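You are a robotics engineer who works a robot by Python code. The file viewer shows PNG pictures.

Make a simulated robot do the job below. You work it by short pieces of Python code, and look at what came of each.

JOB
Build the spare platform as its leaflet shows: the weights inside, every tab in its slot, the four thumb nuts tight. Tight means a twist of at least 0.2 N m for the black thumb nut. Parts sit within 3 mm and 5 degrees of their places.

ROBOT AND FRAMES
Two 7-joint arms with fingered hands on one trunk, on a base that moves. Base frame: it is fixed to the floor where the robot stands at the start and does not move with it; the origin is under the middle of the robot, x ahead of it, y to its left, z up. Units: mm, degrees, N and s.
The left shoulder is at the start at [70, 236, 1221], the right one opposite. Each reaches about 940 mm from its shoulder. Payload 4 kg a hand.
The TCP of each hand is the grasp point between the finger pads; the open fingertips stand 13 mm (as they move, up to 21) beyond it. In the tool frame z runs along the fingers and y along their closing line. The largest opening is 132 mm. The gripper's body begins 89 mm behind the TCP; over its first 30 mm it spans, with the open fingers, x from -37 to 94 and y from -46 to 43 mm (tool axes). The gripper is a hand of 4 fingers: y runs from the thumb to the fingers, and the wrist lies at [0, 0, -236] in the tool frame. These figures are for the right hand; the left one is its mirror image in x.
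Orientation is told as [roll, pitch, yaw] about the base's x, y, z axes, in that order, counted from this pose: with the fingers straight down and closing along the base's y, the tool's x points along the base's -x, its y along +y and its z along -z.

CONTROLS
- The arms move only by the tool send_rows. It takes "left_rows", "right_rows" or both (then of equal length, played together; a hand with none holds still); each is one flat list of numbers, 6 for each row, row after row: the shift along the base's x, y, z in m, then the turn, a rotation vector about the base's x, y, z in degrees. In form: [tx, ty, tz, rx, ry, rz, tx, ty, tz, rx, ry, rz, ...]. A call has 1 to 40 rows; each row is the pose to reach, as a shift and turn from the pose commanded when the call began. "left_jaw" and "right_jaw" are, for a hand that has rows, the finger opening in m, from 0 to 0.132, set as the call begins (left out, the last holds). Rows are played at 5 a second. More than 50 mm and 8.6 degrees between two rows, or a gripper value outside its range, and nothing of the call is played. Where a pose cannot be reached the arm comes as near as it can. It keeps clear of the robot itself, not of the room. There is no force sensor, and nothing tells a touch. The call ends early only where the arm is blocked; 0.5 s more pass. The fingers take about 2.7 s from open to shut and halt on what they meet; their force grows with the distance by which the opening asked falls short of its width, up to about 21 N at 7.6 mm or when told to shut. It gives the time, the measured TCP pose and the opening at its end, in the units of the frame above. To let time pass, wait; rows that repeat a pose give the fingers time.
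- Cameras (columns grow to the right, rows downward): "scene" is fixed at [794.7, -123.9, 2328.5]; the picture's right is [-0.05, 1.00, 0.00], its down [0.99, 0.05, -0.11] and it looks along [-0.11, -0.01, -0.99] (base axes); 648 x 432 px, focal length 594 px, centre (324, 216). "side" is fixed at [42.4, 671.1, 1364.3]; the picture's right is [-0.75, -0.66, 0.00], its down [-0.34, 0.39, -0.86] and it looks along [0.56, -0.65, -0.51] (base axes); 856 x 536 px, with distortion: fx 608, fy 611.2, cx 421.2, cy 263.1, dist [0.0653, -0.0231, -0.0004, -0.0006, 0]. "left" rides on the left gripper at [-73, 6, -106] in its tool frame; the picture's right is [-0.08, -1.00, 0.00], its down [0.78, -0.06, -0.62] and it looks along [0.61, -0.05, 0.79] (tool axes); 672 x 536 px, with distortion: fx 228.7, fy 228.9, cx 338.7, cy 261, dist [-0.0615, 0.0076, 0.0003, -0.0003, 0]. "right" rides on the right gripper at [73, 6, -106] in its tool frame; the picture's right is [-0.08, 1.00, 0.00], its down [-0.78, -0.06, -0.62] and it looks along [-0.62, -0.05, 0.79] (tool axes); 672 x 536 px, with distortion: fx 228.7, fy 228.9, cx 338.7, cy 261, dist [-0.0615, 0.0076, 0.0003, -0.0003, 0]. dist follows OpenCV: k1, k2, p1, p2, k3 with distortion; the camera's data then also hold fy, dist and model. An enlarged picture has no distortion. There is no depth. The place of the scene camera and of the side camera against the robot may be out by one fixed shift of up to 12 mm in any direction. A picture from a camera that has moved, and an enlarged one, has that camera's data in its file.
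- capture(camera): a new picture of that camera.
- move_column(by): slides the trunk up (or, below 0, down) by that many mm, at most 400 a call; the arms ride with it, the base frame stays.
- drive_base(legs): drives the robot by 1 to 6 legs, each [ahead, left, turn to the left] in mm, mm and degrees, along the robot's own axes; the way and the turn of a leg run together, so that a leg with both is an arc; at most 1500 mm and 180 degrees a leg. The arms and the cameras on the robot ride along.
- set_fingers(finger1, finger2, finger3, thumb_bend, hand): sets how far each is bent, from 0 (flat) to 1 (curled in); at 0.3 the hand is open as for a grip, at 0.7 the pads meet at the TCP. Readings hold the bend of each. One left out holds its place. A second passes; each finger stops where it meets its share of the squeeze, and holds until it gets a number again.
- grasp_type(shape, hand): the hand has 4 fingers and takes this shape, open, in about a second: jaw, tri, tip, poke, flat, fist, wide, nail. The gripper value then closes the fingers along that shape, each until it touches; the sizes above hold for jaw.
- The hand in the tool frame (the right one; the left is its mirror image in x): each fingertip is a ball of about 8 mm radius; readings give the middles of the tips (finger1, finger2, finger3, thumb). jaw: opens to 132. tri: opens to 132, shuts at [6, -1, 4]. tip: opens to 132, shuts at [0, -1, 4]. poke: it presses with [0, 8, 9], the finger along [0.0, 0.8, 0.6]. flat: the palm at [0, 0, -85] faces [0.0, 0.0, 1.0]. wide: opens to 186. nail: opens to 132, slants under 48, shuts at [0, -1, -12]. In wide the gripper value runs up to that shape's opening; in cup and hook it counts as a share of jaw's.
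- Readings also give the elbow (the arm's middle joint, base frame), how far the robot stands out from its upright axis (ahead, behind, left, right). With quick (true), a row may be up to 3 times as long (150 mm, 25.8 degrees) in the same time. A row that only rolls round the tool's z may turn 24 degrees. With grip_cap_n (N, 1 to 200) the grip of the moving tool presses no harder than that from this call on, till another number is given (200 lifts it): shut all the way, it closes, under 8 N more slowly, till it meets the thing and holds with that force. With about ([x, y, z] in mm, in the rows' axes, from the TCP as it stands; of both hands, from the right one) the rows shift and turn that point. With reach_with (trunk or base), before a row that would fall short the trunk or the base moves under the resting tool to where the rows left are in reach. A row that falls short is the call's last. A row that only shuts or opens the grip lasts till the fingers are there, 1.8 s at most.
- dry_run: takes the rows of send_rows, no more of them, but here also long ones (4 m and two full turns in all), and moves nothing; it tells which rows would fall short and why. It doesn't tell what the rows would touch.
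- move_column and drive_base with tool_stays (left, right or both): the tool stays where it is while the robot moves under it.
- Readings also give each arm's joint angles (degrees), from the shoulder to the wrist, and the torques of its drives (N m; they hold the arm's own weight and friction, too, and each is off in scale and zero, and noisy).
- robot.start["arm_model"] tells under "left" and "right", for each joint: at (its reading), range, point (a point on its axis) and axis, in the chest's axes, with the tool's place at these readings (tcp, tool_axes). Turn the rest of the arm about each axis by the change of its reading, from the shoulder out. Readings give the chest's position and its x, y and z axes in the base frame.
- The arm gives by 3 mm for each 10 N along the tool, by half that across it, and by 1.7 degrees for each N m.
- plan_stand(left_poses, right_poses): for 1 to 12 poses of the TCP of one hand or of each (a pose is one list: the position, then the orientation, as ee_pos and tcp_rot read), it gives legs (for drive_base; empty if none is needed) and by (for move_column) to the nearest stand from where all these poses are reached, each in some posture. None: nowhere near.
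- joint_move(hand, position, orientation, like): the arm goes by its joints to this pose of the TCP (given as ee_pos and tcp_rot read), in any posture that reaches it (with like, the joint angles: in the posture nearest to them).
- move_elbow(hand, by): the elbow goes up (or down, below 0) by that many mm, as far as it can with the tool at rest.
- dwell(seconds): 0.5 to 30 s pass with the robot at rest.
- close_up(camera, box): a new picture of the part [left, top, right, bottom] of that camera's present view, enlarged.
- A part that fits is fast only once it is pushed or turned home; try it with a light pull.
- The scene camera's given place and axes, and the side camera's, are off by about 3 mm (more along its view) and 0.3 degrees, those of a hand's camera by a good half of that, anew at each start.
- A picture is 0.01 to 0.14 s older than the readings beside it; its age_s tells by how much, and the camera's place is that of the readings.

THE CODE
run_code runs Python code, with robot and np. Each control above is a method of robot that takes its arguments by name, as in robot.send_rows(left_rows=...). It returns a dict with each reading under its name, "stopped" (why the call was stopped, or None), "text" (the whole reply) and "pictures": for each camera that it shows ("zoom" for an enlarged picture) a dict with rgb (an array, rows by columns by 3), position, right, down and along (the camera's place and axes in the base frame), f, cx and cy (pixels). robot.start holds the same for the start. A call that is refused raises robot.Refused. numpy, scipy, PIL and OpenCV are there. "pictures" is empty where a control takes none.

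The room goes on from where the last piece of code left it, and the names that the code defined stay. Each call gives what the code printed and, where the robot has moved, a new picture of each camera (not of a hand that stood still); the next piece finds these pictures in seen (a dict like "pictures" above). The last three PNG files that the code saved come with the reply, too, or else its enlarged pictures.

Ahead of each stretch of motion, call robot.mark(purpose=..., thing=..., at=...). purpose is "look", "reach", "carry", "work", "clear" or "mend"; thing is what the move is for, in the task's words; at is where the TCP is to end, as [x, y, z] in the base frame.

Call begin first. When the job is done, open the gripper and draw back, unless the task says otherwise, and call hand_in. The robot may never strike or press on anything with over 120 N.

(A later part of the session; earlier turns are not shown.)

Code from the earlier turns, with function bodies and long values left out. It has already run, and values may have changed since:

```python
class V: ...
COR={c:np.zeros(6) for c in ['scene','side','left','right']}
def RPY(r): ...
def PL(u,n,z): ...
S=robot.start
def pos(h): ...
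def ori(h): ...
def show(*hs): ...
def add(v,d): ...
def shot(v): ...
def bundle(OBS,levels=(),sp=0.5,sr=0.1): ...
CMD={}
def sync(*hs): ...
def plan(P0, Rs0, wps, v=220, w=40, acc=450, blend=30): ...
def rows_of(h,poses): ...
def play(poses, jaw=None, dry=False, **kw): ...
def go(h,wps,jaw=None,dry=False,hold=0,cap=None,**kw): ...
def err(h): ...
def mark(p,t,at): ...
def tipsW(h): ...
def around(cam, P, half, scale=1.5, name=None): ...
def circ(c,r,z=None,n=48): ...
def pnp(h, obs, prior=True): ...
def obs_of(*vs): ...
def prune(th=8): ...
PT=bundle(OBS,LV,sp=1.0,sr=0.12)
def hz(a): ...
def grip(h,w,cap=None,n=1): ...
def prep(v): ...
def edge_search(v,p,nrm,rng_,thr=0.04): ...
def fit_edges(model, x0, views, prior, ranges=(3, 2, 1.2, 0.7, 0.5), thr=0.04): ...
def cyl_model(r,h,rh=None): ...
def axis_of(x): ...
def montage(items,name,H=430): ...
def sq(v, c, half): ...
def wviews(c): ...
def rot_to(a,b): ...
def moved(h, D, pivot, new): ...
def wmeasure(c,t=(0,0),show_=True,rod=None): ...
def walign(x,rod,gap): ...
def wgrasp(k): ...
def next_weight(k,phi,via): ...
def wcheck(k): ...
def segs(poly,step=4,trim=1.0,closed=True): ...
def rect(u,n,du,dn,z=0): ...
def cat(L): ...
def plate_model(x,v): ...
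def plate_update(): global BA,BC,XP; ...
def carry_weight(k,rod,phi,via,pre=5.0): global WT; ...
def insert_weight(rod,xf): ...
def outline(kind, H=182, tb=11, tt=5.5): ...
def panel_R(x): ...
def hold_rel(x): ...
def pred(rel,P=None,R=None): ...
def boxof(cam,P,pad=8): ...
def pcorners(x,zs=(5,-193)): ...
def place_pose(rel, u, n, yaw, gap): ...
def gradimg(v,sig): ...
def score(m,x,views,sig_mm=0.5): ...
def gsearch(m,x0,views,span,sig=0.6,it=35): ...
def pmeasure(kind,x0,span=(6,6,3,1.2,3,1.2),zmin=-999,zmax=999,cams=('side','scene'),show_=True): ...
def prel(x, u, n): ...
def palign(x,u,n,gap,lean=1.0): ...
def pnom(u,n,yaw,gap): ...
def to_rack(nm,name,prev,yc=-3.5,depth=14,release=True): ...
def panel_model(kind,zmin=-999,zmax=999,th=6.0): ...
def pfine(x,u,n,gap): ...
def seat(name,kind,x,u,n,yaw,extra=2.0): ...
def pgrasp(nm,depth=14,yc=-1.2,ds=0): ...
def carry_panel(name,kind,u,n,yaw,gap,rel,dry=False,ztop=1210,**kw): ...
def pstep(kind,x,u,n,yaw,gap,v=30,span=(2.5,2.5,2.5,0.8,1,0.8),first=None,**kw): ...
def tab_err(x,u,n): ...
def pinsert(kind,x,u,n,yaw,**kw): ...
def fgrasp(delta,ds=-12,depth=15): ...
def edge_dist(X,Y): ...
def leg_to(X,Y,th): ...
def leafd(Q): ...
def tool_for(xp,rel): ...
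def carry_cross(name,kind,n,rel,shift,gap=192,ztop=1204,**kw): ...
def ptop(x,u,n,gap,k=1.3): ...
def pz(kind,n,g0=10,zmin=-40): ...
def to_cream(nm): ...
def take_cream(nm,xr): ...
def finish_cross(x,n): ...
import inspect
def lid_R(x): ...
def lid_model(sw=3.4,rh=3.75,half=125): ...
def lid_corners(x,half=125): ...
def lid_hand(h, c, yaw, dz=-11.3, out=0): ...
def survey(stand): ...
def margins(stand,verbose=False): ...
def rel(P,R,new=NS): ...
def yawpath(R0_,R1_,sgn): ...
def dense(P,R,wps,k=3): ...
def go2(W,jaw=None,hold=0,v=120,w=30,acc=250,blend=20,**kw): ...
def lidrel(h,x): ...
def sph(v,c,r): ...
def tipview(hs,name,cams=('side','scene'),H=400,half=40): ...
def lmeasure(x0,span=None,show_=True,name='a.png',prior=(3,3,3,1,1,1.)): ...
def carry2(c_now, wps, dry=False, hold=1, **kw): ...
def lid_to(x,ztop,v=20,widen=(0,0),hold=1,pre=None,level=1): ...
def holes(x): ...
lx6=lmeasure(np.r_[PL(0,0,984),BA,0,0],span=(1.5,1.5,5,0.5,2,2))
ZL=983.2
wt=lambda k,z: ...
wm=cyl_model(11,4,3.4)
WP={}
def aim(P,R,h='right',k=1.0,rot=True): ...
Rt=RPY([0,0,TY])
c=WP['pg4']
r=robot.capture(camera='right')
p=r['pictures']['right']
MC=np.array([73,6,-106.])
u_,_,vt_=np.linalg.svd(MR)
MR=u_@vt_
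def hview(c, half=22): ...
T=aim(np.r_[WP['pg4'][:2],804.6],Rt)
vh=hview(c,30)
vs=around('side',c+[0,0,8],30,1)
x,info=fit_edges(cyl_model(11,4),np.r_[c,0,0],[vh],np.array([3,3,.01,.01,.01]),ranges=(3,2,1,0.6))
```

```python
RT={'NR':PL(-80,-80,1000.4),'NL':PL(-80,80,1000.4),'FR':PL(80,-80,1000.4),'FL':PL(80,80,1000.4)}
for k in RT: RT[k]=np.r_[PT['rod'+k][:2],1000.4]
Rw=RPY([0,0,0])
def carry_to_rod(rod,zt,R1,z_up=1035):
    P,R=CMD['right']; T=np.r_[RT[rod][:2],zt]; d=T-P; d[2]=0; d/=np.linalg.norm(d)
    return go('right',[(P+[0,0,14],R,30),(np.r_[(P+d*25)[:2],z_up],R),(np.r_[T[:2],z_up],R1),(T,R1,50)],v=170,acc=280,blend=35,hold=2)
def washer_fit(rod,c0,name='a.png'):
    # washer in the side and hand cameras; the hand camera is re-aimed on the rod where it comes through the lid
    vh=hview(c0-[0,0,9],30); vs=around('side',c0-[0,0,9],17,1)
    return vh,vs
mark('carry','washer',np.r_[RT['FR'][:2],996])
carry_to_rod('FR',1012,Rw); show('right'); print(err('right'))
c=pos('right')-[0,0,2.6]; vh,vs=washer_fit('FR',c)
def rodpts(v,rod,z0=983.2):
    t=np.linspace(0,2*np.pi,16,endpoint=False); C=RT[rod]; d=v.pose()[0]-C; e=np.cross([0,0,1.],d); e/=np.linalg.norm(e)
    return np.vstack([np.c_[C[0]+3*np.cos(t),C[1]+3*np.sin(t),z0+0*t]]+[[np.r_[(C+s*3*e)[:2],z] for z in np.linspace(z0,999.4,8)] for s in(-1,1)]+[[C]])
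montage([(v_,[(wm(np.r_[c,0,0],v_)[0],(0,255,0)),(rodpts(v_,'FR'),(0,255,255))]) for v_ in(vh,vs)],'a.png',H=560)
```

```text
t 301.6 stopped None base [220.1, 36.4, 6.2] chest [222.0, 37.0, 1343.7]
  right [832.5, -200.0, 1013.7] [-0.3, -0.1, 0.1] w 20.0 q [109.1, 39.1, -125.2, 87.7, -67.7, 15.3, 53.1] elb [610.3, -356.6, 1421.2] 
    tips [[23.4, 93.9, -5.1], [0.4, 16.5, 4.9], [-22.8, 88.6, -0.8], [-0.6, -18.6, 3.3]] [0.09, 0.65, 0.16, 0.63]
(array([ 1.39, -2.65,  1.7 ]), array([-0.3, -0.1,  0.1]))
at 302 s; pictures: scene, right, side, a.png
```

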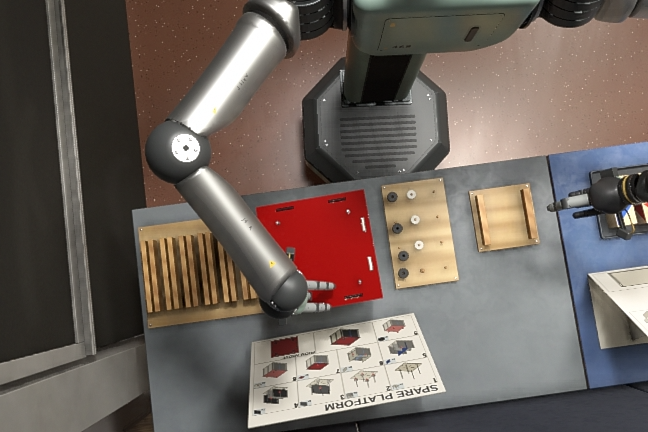

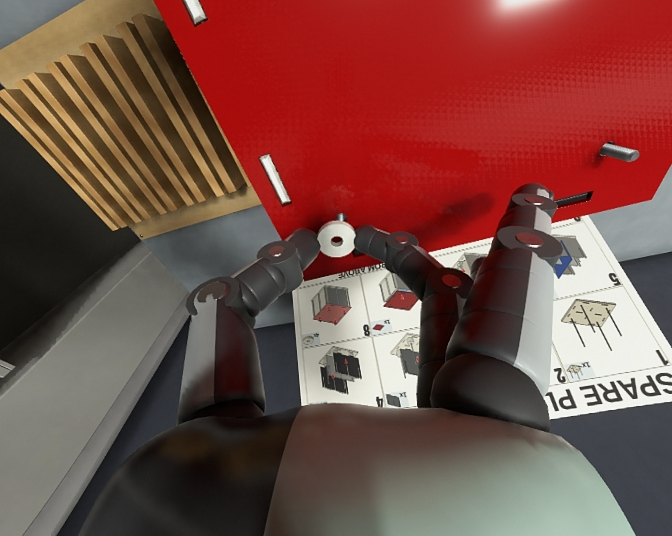

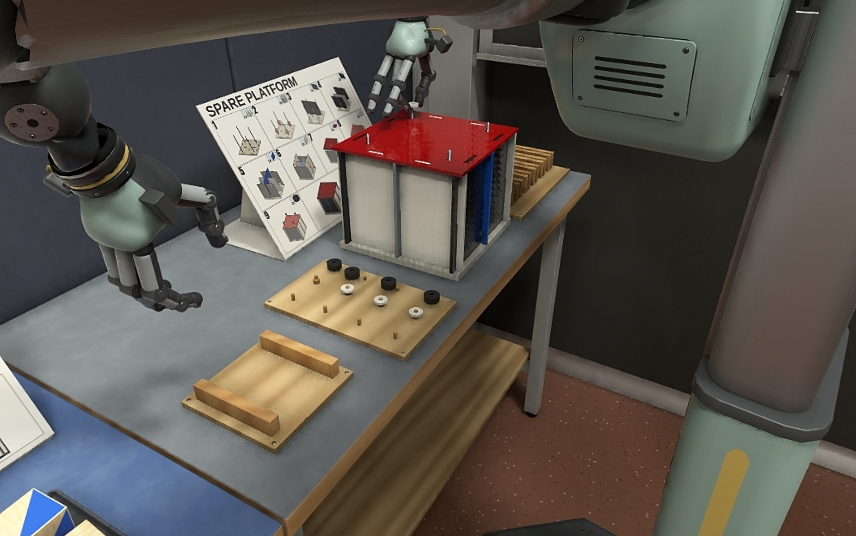

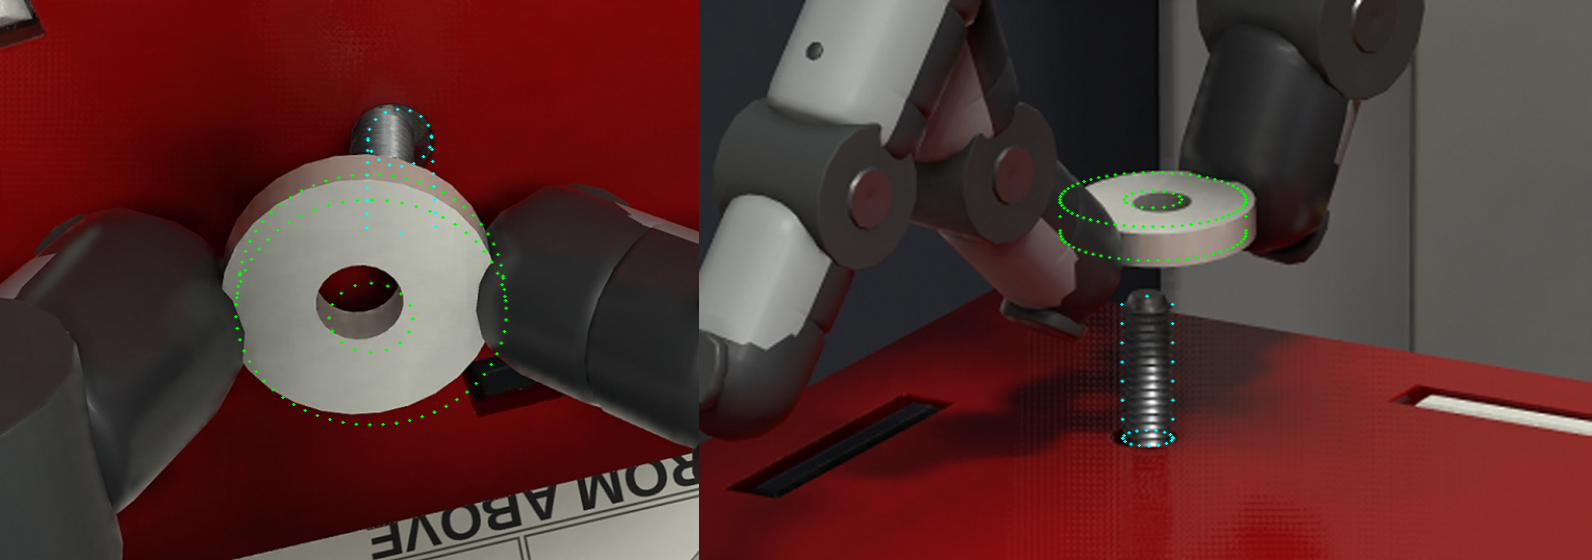

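```python
MC=np.array([73-1.2,6+1.0,-106.])
lx6=lmeasure(lx6,show_=False)
HOLE={k:lx6[:3]+lid_R(lx6)@[80*a,80*b,0] for k,(a,b) in dict(NR=(-1,-1),NL=(-1,1),FR=(1,-1),FL=(1,1)).items()}
def rod_fit_side(rod,v,z0=984.5,z1=998.5):
    def m(x,v):
        C=RT[rod]+[x[0],x[1],0]; d=v.pose()[0]-C; e=np.cross([0,0,1.],d); e/=np.linalg.norm(e); zs=np.linspace(z0,z1,12)
        return np.array([np.r_[(C+s*2.9*e)[:2],z] for s in(-1,1) for z in zs]),np.tile([0,0,1.],(24,1))
    return m
def part_model(rod,r,h,rh,base='lid'):
    cm=cyl_model(r,h,rh)
    def m(x,v):
        P,T=cm(x[:5],v)
        if v.cam=='hand':
            d=v.pose()[0]-RT[rod]; a0=np.arctan2(d[1],d[0]); e=np.array([-np.sin(a0),np.cos(a0),0])
            if base=='lid':
                t=a0+np.linspace(-1.2,1.2,14); H=HOLE[rod]
                A=(H+3.75*np.c_[np.cos(t),np.sin(t),0*t],np.c_[-np.sin(t),np.cos(t),0*t]); zs=np.linspace(984.5,988.5,5)
                B=(np.array([np.r_[(RT[rod]+s*2.95*e)[:2],z] for s in(-1,1) for z in zs]),np.tile([0,0,1.],(10,1)))
                P,T=cat([(P,T),A,B])
            else:
                t=a0+np.linspace(-1.3,1.3,30); H=base
                P,T=cat([(P,T),(H+11*np.c_[np.cos(t),np.sin(t),0*t],np.c_[-np.sin(t),np.cos(t),0*t])])
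            P=P+[x[5],x[6],0]
        return P,T
    return m
def wmeasure(rod,name='a.png',dzt=2.6):
    c=pos('right')-[0,0,dzt]; vh=hview(c-[0,0,9],30); vs=around('side',c-[0,0,9],17,1)
    m=part_model(rod,11,4,3.55); x0=np.r_[c,0,0,0,0]
    x,info=fit_edges(m,x0,[vh,vs],np.array([2,2,1,3,3,.8,.8]),ranges=(2,1.2,0.8,0.5))
    print(rod,'washer - rod',np.round(x[:2]-RT[rod][:2],2),'gap',round(x[2]-4-1000.4,2),'tilt',np.round(x[3:5],1),'cam shift',np.round(x[5:],2),'in hand',np.round((x[:3]-pos('right'))@ori('right'),2),info)
    montage([(v_,[(m(x,v_)[0],(0,255,0))]+([(rodpts(v_,rod),(0,255,255))] if v_ is vs else [])) for v_ in(vh,vs)],name,H=500)
    return x
xw=wmeasure('FR')
```

```text
lid [ 735.46 -136.63  983.28   12.87   -0.02    0.02] [('side', 304, 344), ('scene', 112, 344)]
FR washer - rod [-0.67 -1.89] gap 6.97 tilt [-0.8  2.9] cam shift [ 1.38 -0.52] in hand [2.06 0.78 2.32] [('hand', 126, 136), ('side', 97, 112)]
at 302 s; pictures: a.png
```

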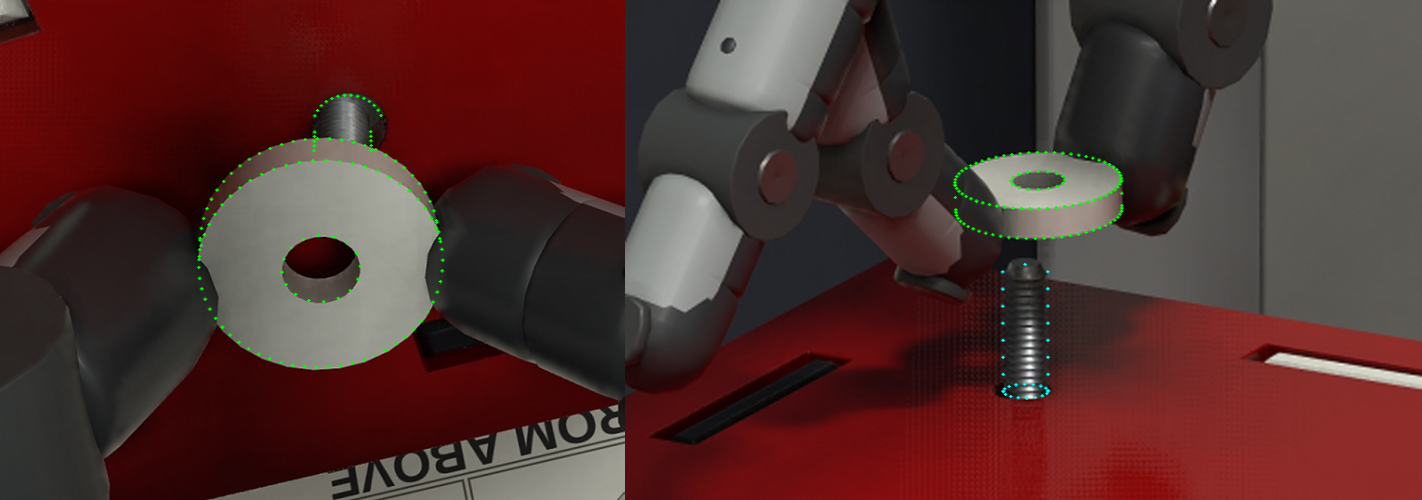

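```python
def nudge(d,v=15,hold=1,R=None,**kw):
    P,R0_=CMD['right']; return go('right',[(P+np.array(d,float),R0_ if R is None else R,v)],acc=150,hold=hold,**kw)
def washer_on(rod,x):
    e=x[:2]-RT[rod][:2]; gap=x[2]-4-1000.4
    for i in range(2):
        if np.linalg.norm(e)<0.8 and gap<4: break
        nudge(np.r_[-e,1.5-gap]); x=wmeasure(rod); e=x[:2]-RT[rod][:2]; gap=x[2]-4-1000.4
    if np.linalg.norm(e)>1.1: return None
    P,R=CMD['right']; dz=pos('right')[2]-(ZL+14.5+1.5)
    go('right',[(P+np.r_[-e*0.8,-1],R,12),(P+np.r_[-e*0.8,-dz],R,18)],acc=150,blend=1,hold=1); print(err('right'))
    return wmeasure(rod,'b.png')
xw=washer_on('FR',xw); show('right')
```

```text
FR washer - rod [-0.58  1.59] gap 1.77 tilt [-0.6  3.1] cam shift [-0.26  0.36] in hand [ 0.87 -0.06  1.53] [('hand', 130, 136), ('side', 92, 112)]
FR washer - rod [-0.11 -0.83] gap 1.36 tilt [-0.4  1.6] cam shift [1.24 0.04] in hand [ 2.4  -0.27  1.64] [('hand', 121, 136), ('side', 89, 112)]
(array([ 1.35, -1.02,  0.84]), array([-0.3, -0. ,  0.1]))
FR washer - rod [ 2.28 -0.6 ] gap -7.85 tilt [-1.2 -0.2] cam shift [-0.52  0.1 ] in hand [ 0.41 -0.54  2.35] [('hand', 118, 136), ('side', 70, 112)]
t 304.8 stopped None base [220.1, 36.4, 6.2] chest [222.2, 37.0, 1343.7]
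  right [833.8, -197.4, 998.9] [-0.3, 0.0, 0.1] w 18.8 q [107.3, 38.6, -125.2, 86.7, -66.6, 14.5, 53.1] elb [613.5, -356.8, 1415.3] 
    tips [[23.4, 93.9, -5.1], [0.4, 16.5, 4.9], [-22.8, 88.6, -0.8], [-0.4, -19.9, 2.7]] [0.09, 0.66, 0.16, 0.64]
at 305 s; pictures: scene, right, side, a.png, b.png
```

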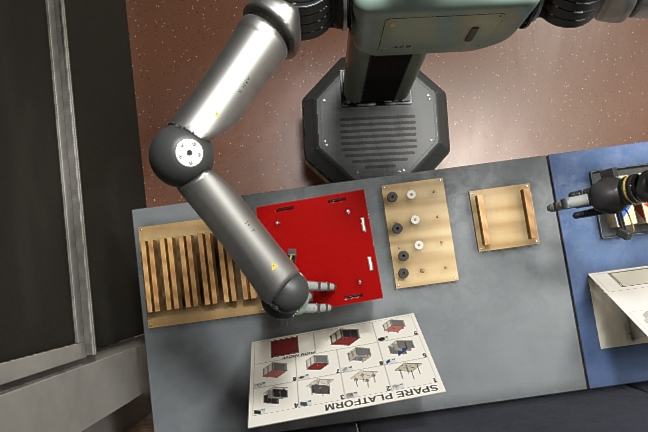

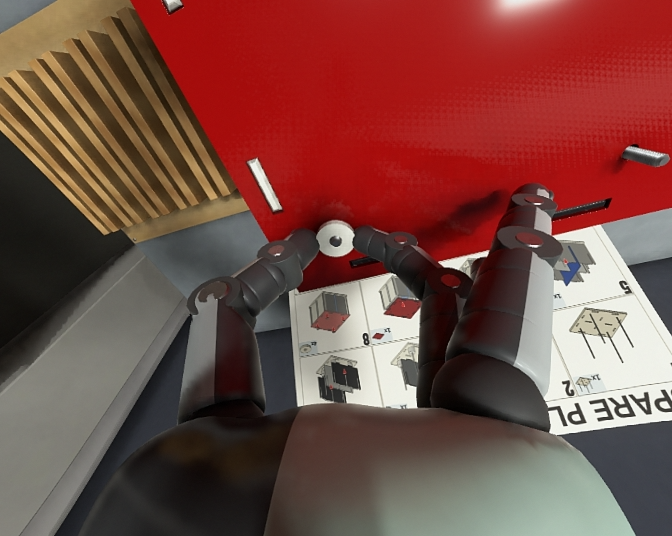

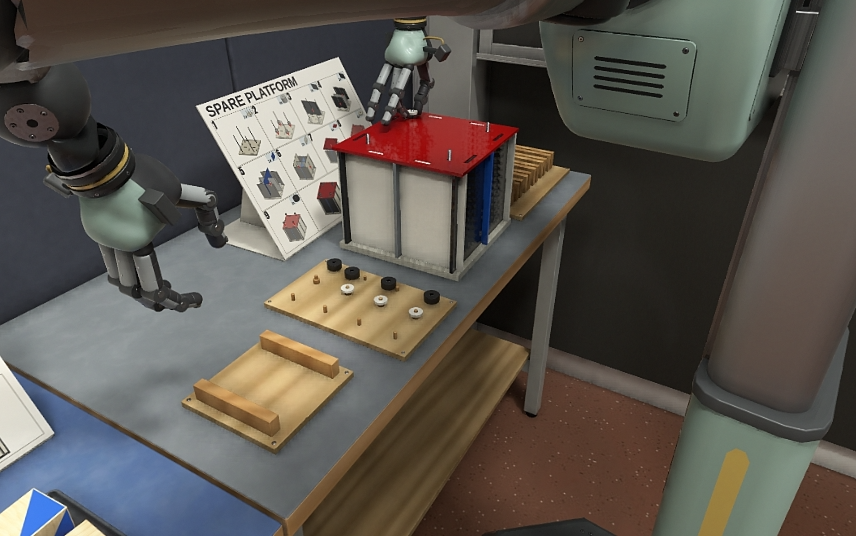

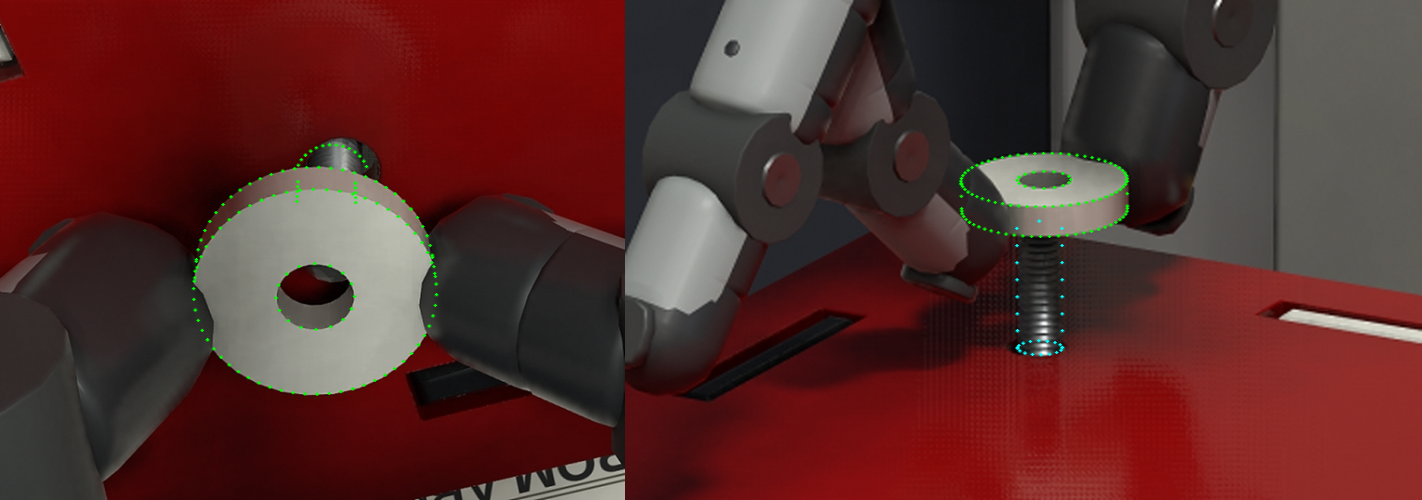

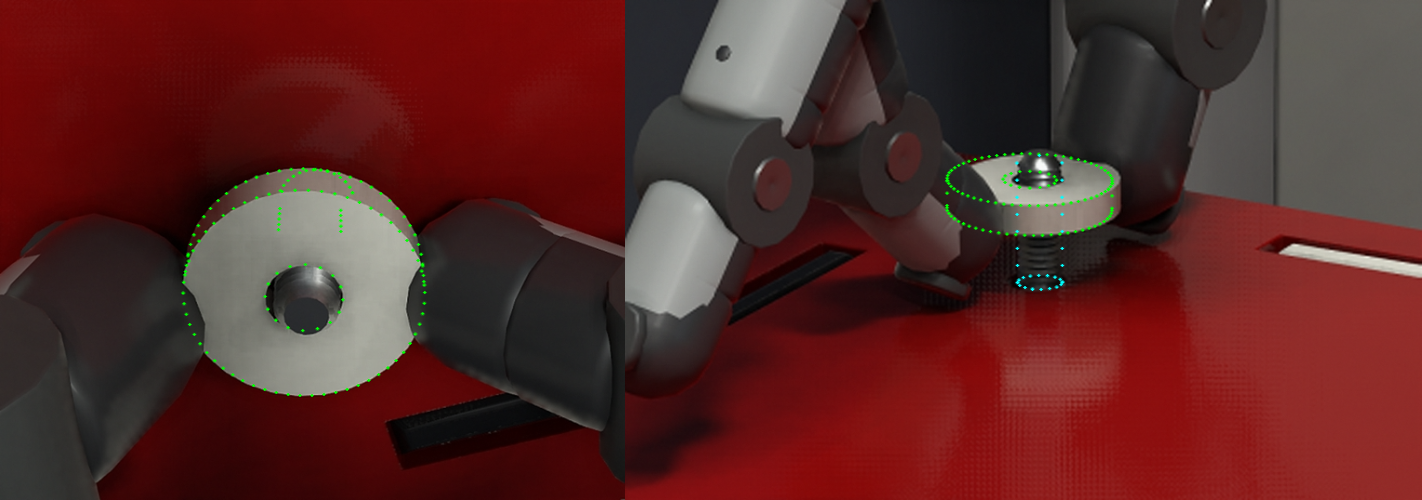

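```python
def leave_to(T,R1,jaw,z_up=1032,down=2.0,n_open=3):
    P,R=CMD['right']; d=T-P; d[2]=0; d/=np.linalg.norm(d)
    p0=[(P-[0,0,down],R)]*n_open
    mark('clear',THING[0],np.r_[P[:2],z_up])
    play({'right':p0},jaw={'right':jaw})
def to_tray(T,R1,z_up=1032,**kw):
    P,R=CMD['right']; d=T-P; d[2]=0; d/=np.linalg.norm(d)
    return go('right',[(np.r_[P[:2],z_up],R,90),(np.r_[(T-d*20)[:2],z_up],R1),(T+[0,0,35],R1),(T,R1,60)],v=170,acc=280,blend=30,hold=2,**kw)
THING=['washer']
leave_to(np.r_[WP['pg3'][:2],808],Rt,32,n_open=2); print(S['right_gripper_width'])
vs=around('side',RT['FR']-[0,0,9],17,1,'b.png')
mark('reach','washer',np.r_[WP['pg3'][:2],804.6])
to_tray(np.r_[WP['pg3'][:2],807],Rt); show('right'); print(err('right'))
def seen_in_hand(c,r,h,rh,half=30):
    vh=hview(c,half); m=cyl_model(r,h,rh); x0=np.r_[c,0,0]
    x=gsearch(m,x0,[vh],(4,4,0.01,0.01,0.01),it=20); x,info=fit_edges(m,x,[vh],np.array([2,2,.01,.01,.01]),ranges=(1,0.6))
    q=(x[:3]-pos('right'))@ori('right'); print('in tool frame',np.round(q,2),'vs fixed cameras',np.round(x[:2]-c[:2],2),info)
    vs=around('side',c+[0,0,8],30,1)
    montage([(vh,[(m(x,vh)[0],(0,255,0))]),(vs,[(m(x0,vs)[0],(0,255,0))]+[(sph(vs,t,8),(255,255,0)) for t in tipsW('right')])],'a.png',H=500)
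    return x[:3]
cw=seen_in_hand(WP['pg3'],11,4,3.55)
```

```text
33.7
t 312.2 stopped None base [220.1, 36.4, 6.2] chest [222.7, 40.1, 1342.8]
  right [695.2, 116.4, 807.5] [-0.2, 0.3, 10.8] w 30.9 q [82.8, -2.1, -123.8, 76.6, -55.9, 0.3, 76.3] elb [649.4, -114.8, 1283.2] 
    tips [[23.5, 102.9, -12.0], [0.3, 23.7, 6.2], [-23.0, 103.1, -11.6], [0.3, -25.6, 3.7]] [0.01, 0.6, 0.01, 0.6]
(array([ 1.01, -0.24,  0.5 ]), array([-0.25,  0.26,  0.  ]))
in tool frame [0.29 1.55 5.61] vs fixed cameras [0.41 1.2 ] [('hand', 107, 112)]
at 312 s; pictures: scene, right, side, b.png, a.png
```

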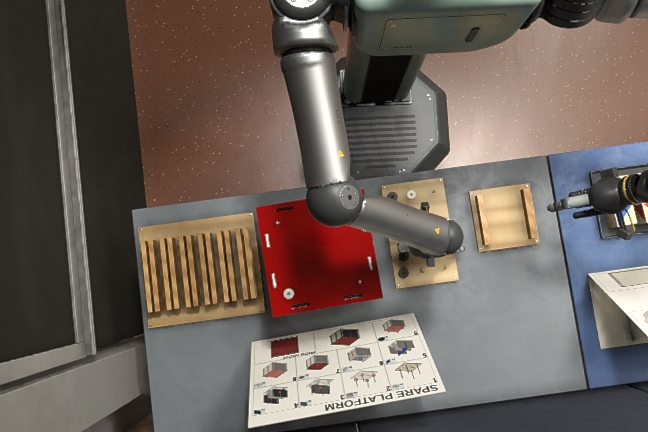

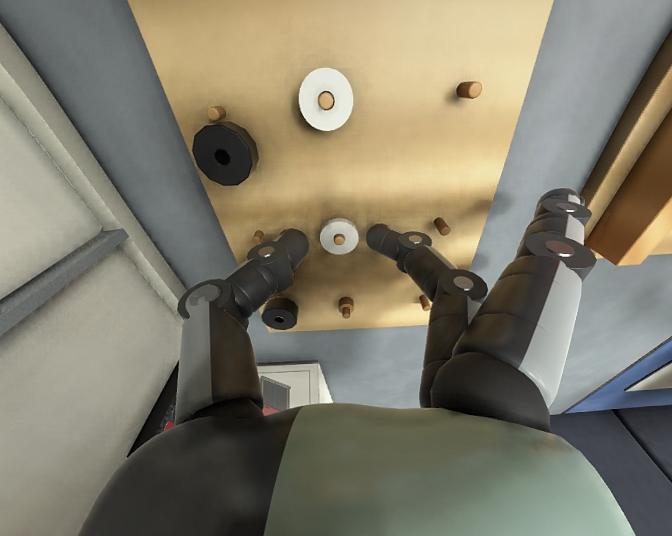

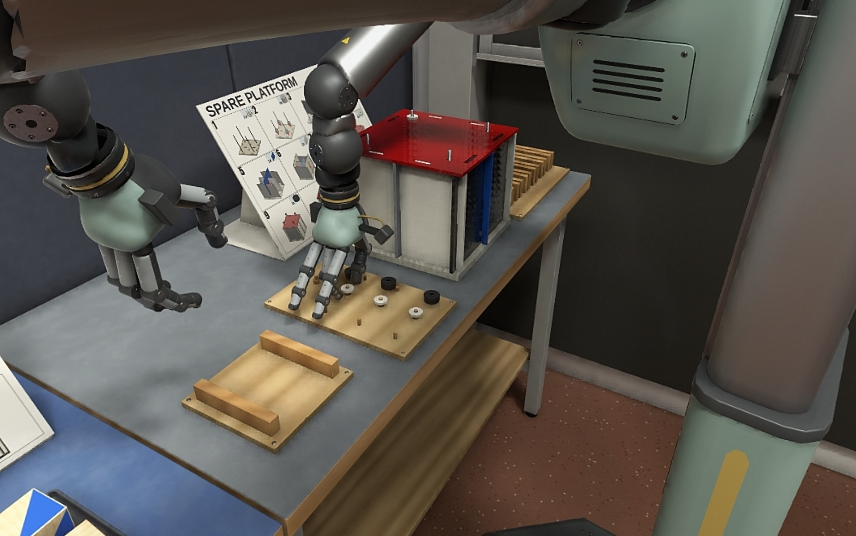

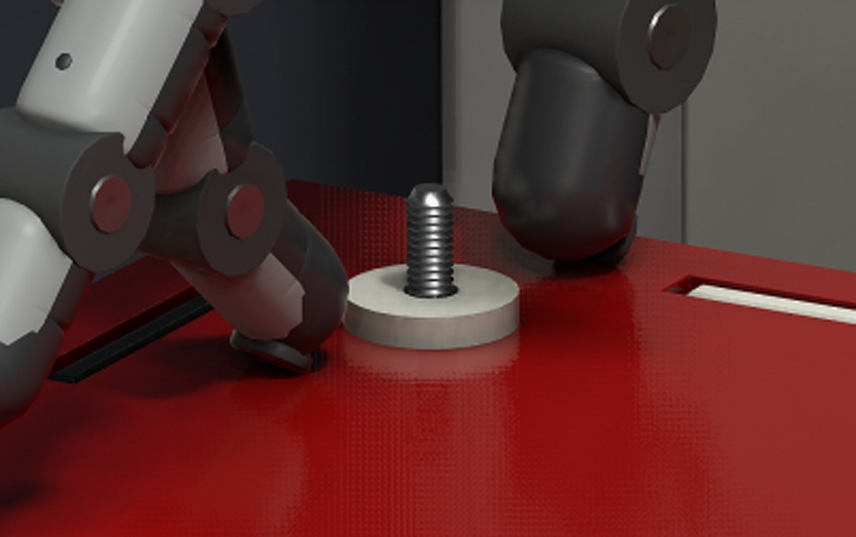

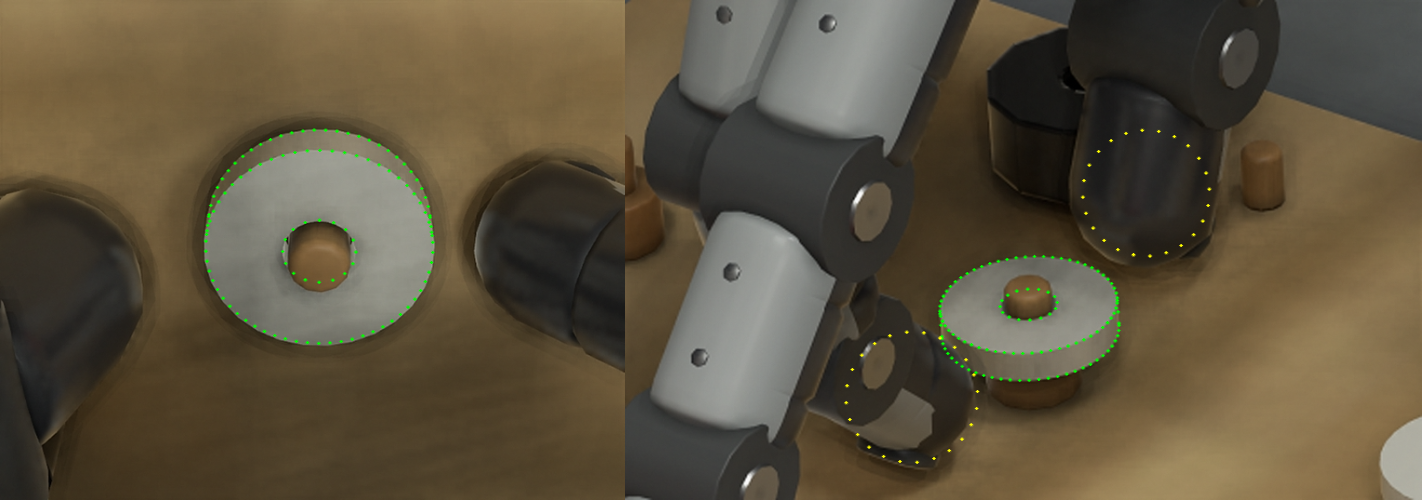

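```python
def pinch(cw,ztcp,cap,yoff=0.4):
    P,R=CMD['right']; d=np.r_[cw[:2]-pos('right')[:2],0]-ori('right')@[0,yoff,0]; d[2]=ztcp-(0.5*pos('right')[2]+0.5*(P[2]+0.6))
    nudge(d,v=20,hold=0); grip('right',0,cap=cap,n=1); print('pinch',S['right_gripper_width'],S['right_fingertips'],pos('right'))
def wmeasure(rod,name='a.png',dzt=2.4,r=11,h=4,rh=3.55,base='lid'):
    c=pos('right')-[0,0,dzt]; vh=hview(c-[0,0,9],30); vs=around('side',c-[0,0,9],17,1)
    cm=cyl_model(r,h,rh); m=part_model(rod,r,h,rh,base); x0=np.r_[c,0,0]
    xh=gsearch(cm,x0,[vh],(3,3,.01,.01,.01),it=15)      # part as the hand camera sees it
    n=len(cm(x0,vh)[0]); mb=lambda s,v: tuple(a[n:] for a in m(np.r_[x0,s],v))
    s=gsearch(mb,[0,0],[vh],(3.5,3.5),it=20,sig=0.35)   # the camera's own error, from the rod's foot
    x1=np.r_[xh[:2]-s,c[2],0,0]
    x1=gsearch(cm,x1,[vs],(.01,.01,2,.01,.01),it=8)
    x,info=fit_edges(m,np.r_[x1,s],[vh,vs],np.array([2,2,1,3,3,1.5,1.5]),ranges=(1.5,1.0,0.7,0.5))
    print(rod,'part - rod',np.round(x[:2]-RT[rod][:2],2),'gap',round(x[2]-h-1000.4,2),'tilt',np.round(x[3:5],1),'cam shift',np.round(x[5:],2),np.round(s,2),'in hand',np.round((x[:3]+[x[5],x[6],0]-pos('right'))@ori('right'),2),'vs cmd',np.round(x[:3]-CMD['right'][0],2),info)
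    montage([(v_,[(m(x,v_)[0],(0,255,0))]+([(rodpts(v_,rod),(0,255,255))] if v_ is vs else [])) for v_ in(vh,vs)],name,H=500)
    return x
pinch(cw,804.5,8)
if 17<S['right_gripper_width']<24:
    mark('carry','washer',np.r_[RT['FL'][:2],996])
    carry_to_rod('FL',1010.5,Rw); print(err('right')); xw=wmeasure('FL')
```

```text
pinch 17.5 [[22.7, 91.3, -4.2], [-0.2, 15.7, 4.6], [-22.8, 92.0, -4.1], [0.0, -19.4, 2.8]] [695.3 116.3 804.8]
(array([ 1.31, -0.14,  0.4 ]), array([-0.2, -0.2,  0.2]))
FL part - rod [-1.02 -0.1 ] gap 3.78 tilt [-0.9  0.9] cam shift [0.78 0.09] [0.82 0.06] in hand [1.55 0.14 2.71] vs cmd [-1.02 -0.1  -2.32] [('hand', 118, 136), ('side', 94, 112)]
at 319 s; pictures: scene, right, side, a.png
```

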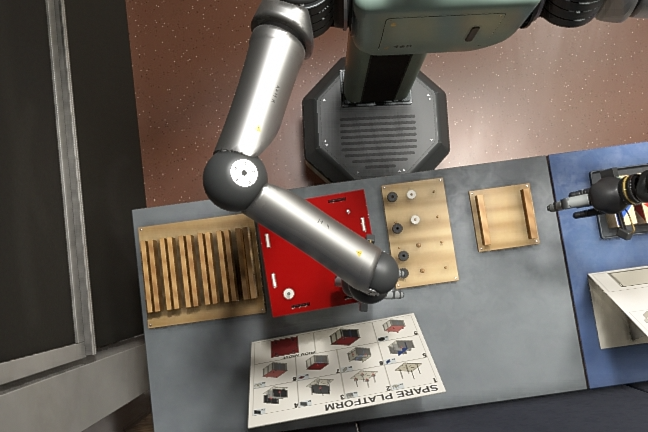

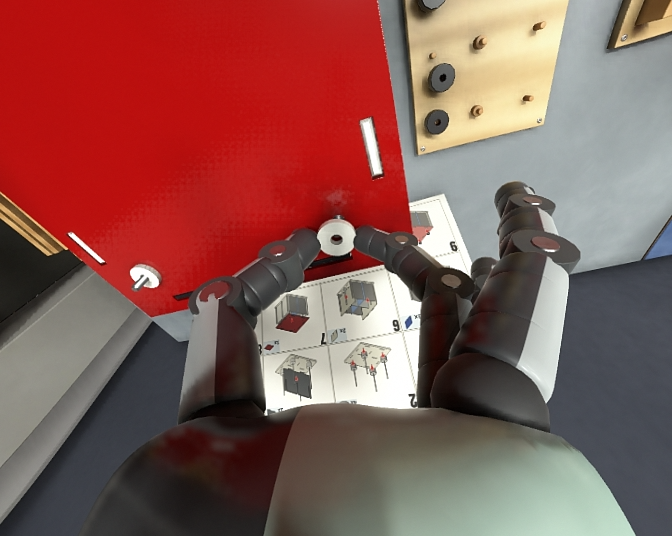

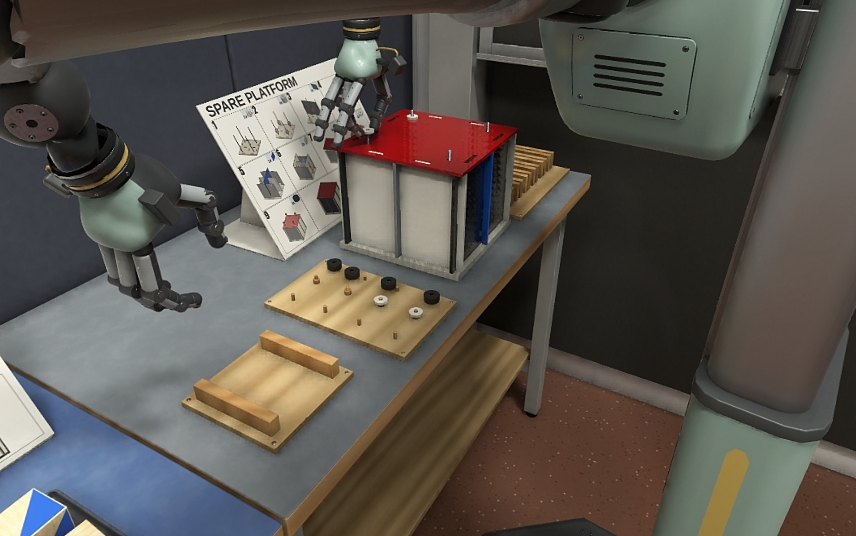

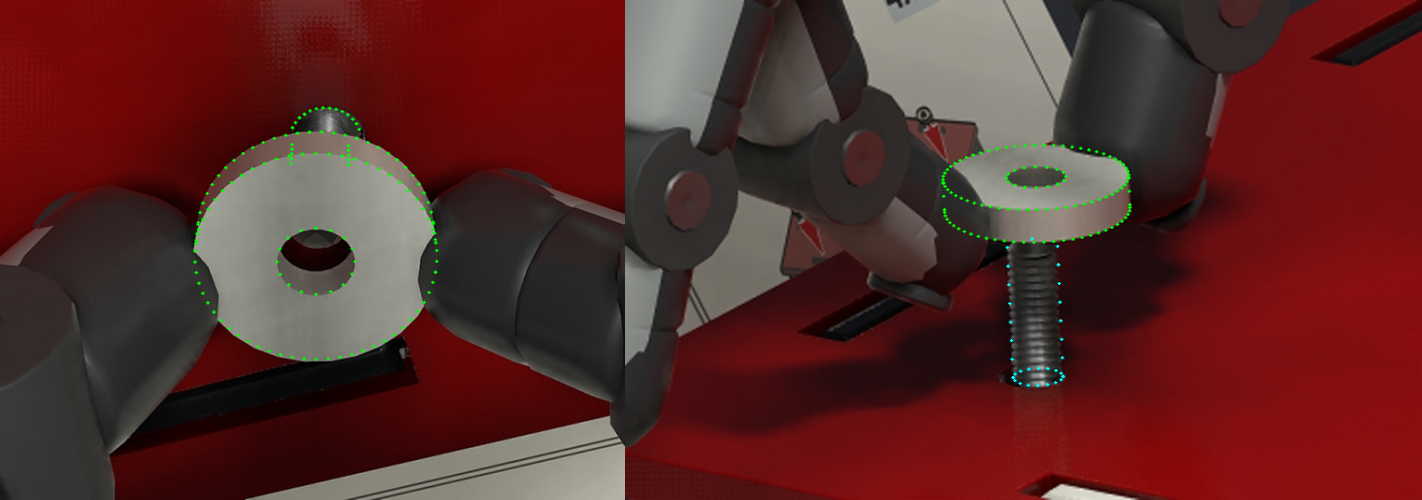

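```python
def washer_on(rod,x):
    e=x[:2]-RT[rod][:2]; gap=x[2]-4-1000.4
    if np.linalg.norm(e)>2.2:
        nudge(np.r_[-e,2-gap]); x=wmeasure(rod); e=x[:2]-RT[rod][:2]; gap=x[2]-4-1000.4
    P,R=CMD['right']; dz=x[2]+2.5-997.0
    go('right',[(P+np.r_[-e,min(-0.3,1.5-gap)],R,7),(P+np.r_[-e,-gap-3],R,10),(P+np.r_[-e,-dz],R,22)],acc=150,blend=0.5,hold=1); print(err('right'),pos('right'))
    c=pos('right')-[0,0,2.4]; vh=hview(c-[0,0,3],30); vs=around('side',c-[0,0,3],17,1); montage([(vh,[]),(vs,[(rodpts(vs,rod),(0,255,255))])],'b.png',H=450)
washer_on('FL',xw)
```

```text
(array([ 0.39, -0.34,  0.18]), array([-0.2, -0.2,  0.2])) [796.9 -41.6 997. ]
at 320 s; pictures: scene, right, side, b.png
```

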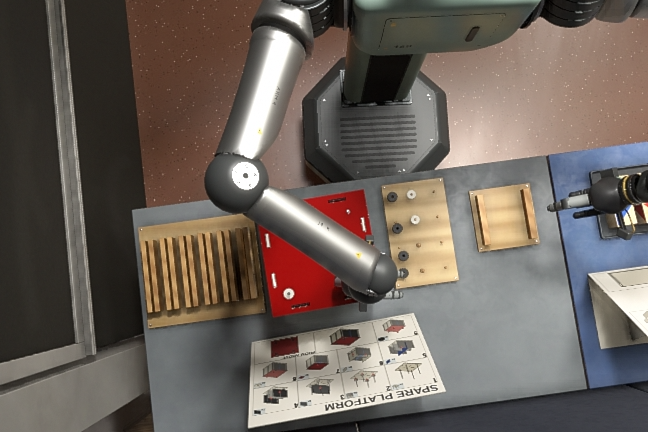

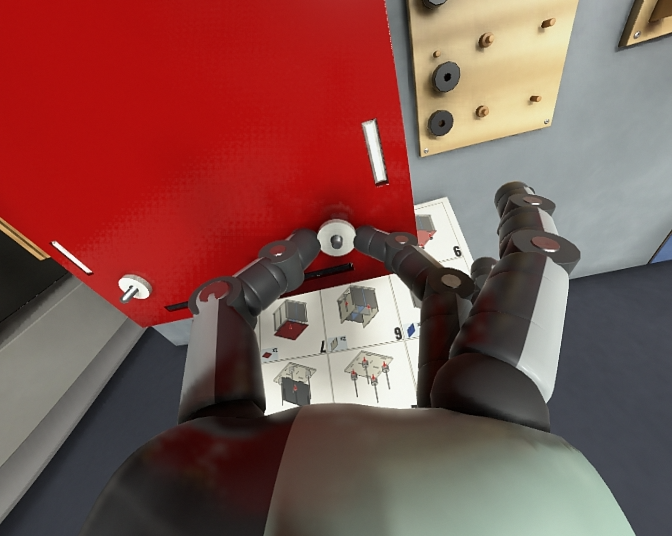

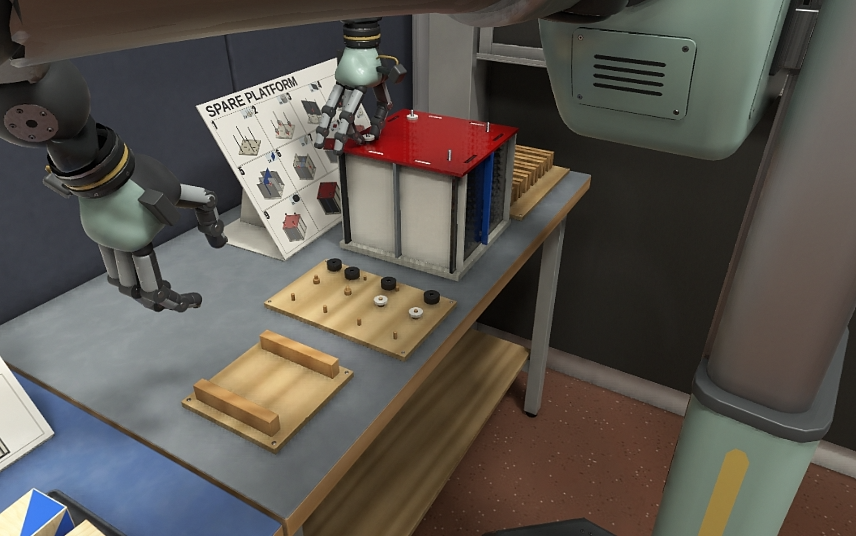

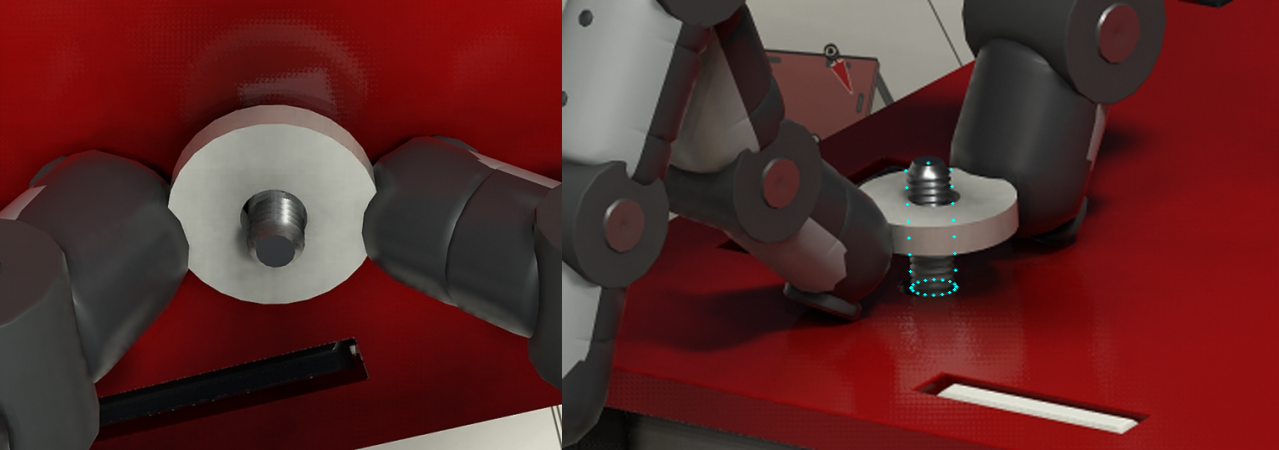

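```python
def next_washer(k,rod):
    leave_to(np.r_[WP[k][:2],808],Rt,32,n_open=2,down=0.5)
    if S['right_gripper_width']<28: print('not open'); return
    mark('reach','washer',np.r_[WP[k][:2],804.6])
    r=to_tray(np.r_[WP[k][:2],807],Rt); print(err('right'))
    if r['stopped']: return
    cw=seen_in_hand(WP[k],11,4,3.55); os.replace('a.png','c.png')
    if np.linalg.norm(cw[:2]-pos('right')[:2])>4: return
    pinch(cw,804.5,8)
    if 16<S['right_gripper_width']<24:
        mark('carry','washer',np.r_[RT[rod][:2],996])
        carry_to_rod(rod,1010.5,Rw); print(err('right')); return wmeasure(rod)
import os
xw=next_washer('pg2','NR'); show('right')
```

```text
(array([ 0.36, -0.36,  2.3 ]), array([-0.14,  0.18, -0.1 ]))
in tool frame [-0.71  0.56  7.09] vs fixed cameras [0.93 0.3 ] [('hand', 87, 112)]
pinch 18.9 [[22.2, 103.3, -12.0], [0.0, 18.4, 5.9], [-22.9, 102.0, -13.2], [-0.1, -19.4, 4.4]] [629.6 103.8 805.4]
(array([-0.6 , -2.36, -0.8 ]), array([-0.2,  0.2,  0. ]))
NR part - rod [-0.99  0.12] gap 4.68 tilt [0.2 2.5] cam shift [-1.53 -1.29] [-1.53 -0.84] in hand [1.92 1.2  0.63] vs cmd [-0.99  0.12 -1.42] [('hand', 128, 136), ('side', 73, 112)]
t 333.1 stopped None base [220.1, 36.4, 6.2] chest [221.2, 37.4, 1343.0]
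  right [674.6, -235.3, 1009.7] [-0.2, 0.2, 0.0] w 17.8 q [115.0, 60.9, -125.0, 123.0, -73.1, 3.2, 65.0] elb [521.9, -456.8, 1411.4] 
    tips [[22.9, 87.3, -0.8], [0.3, 17.4, 4.7], [-22.8, 88.2, -1.1], [-0.1, -17.8, 3.7]] [0.17, 0.64, 0.17, 0.64]
at 333 s; pictures: scene, right, side, c.png, a.png
```

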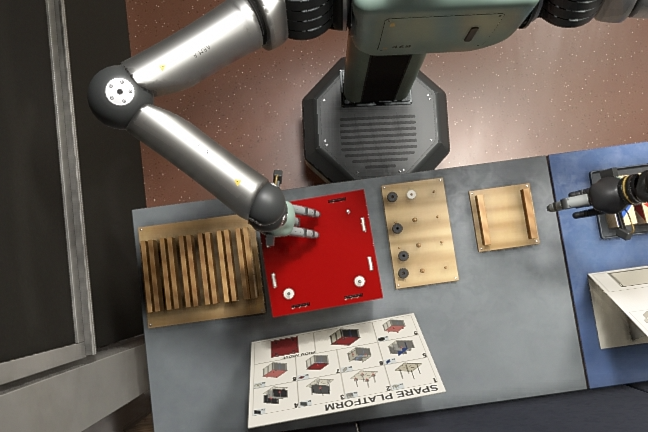

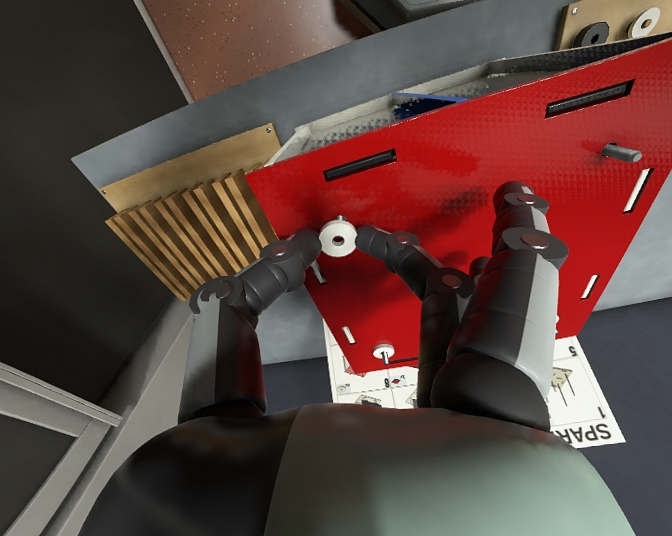

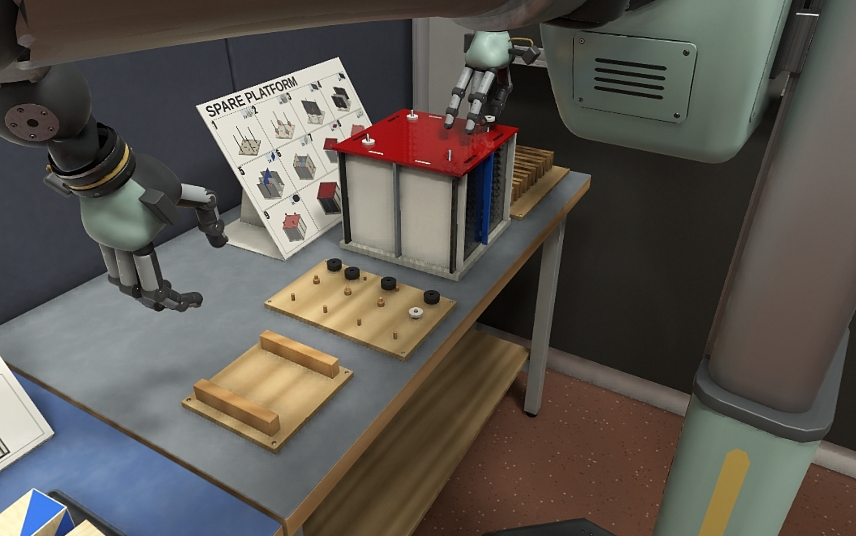

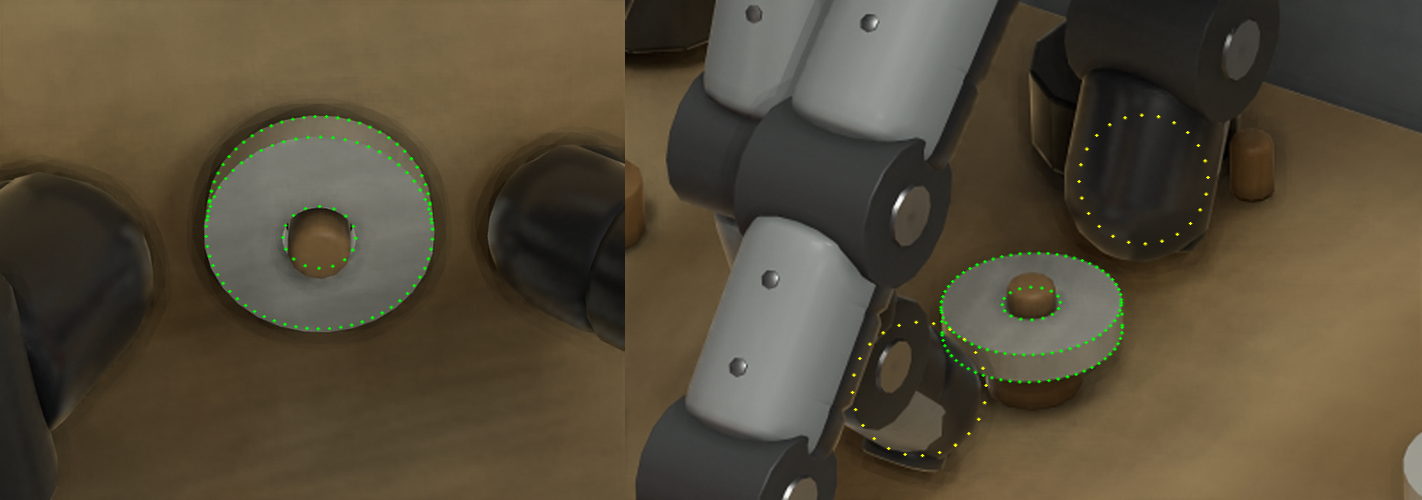

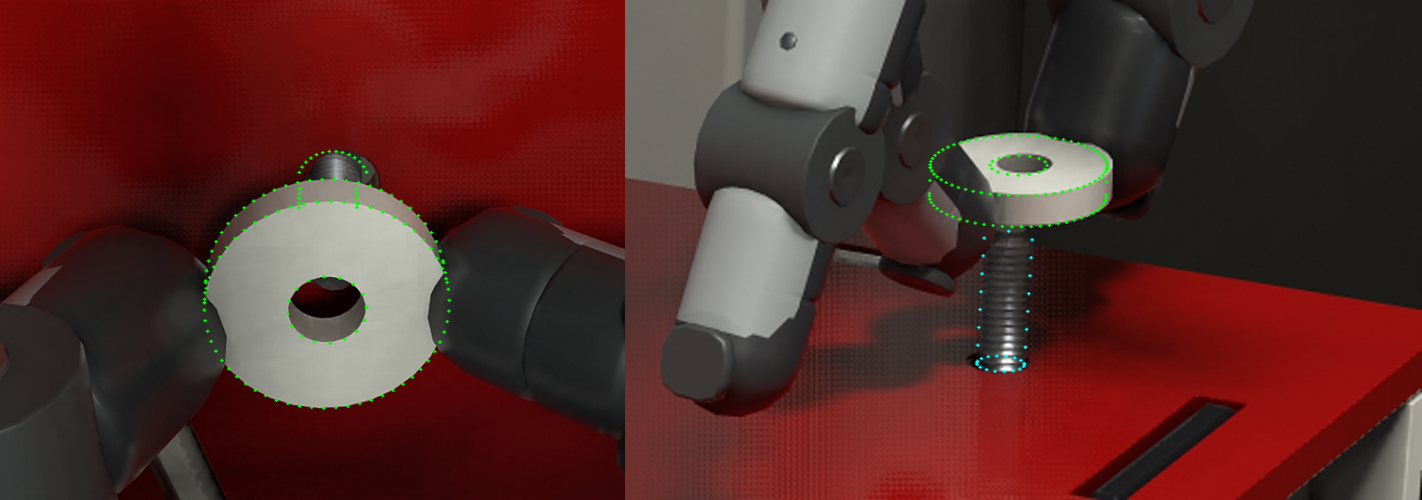

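```python
xw[:2]=RT['NR'][:2]+[-0.8,-0.6]
washer_on('NR',xw)
```

```text
(array([ 0.7 , -1.56,  1.88]), array([-0.2,  0.2,  0. ])) [ 676.7 -233.9  997.8]
at 335 s; pictures: scene, right, side, b.png
```

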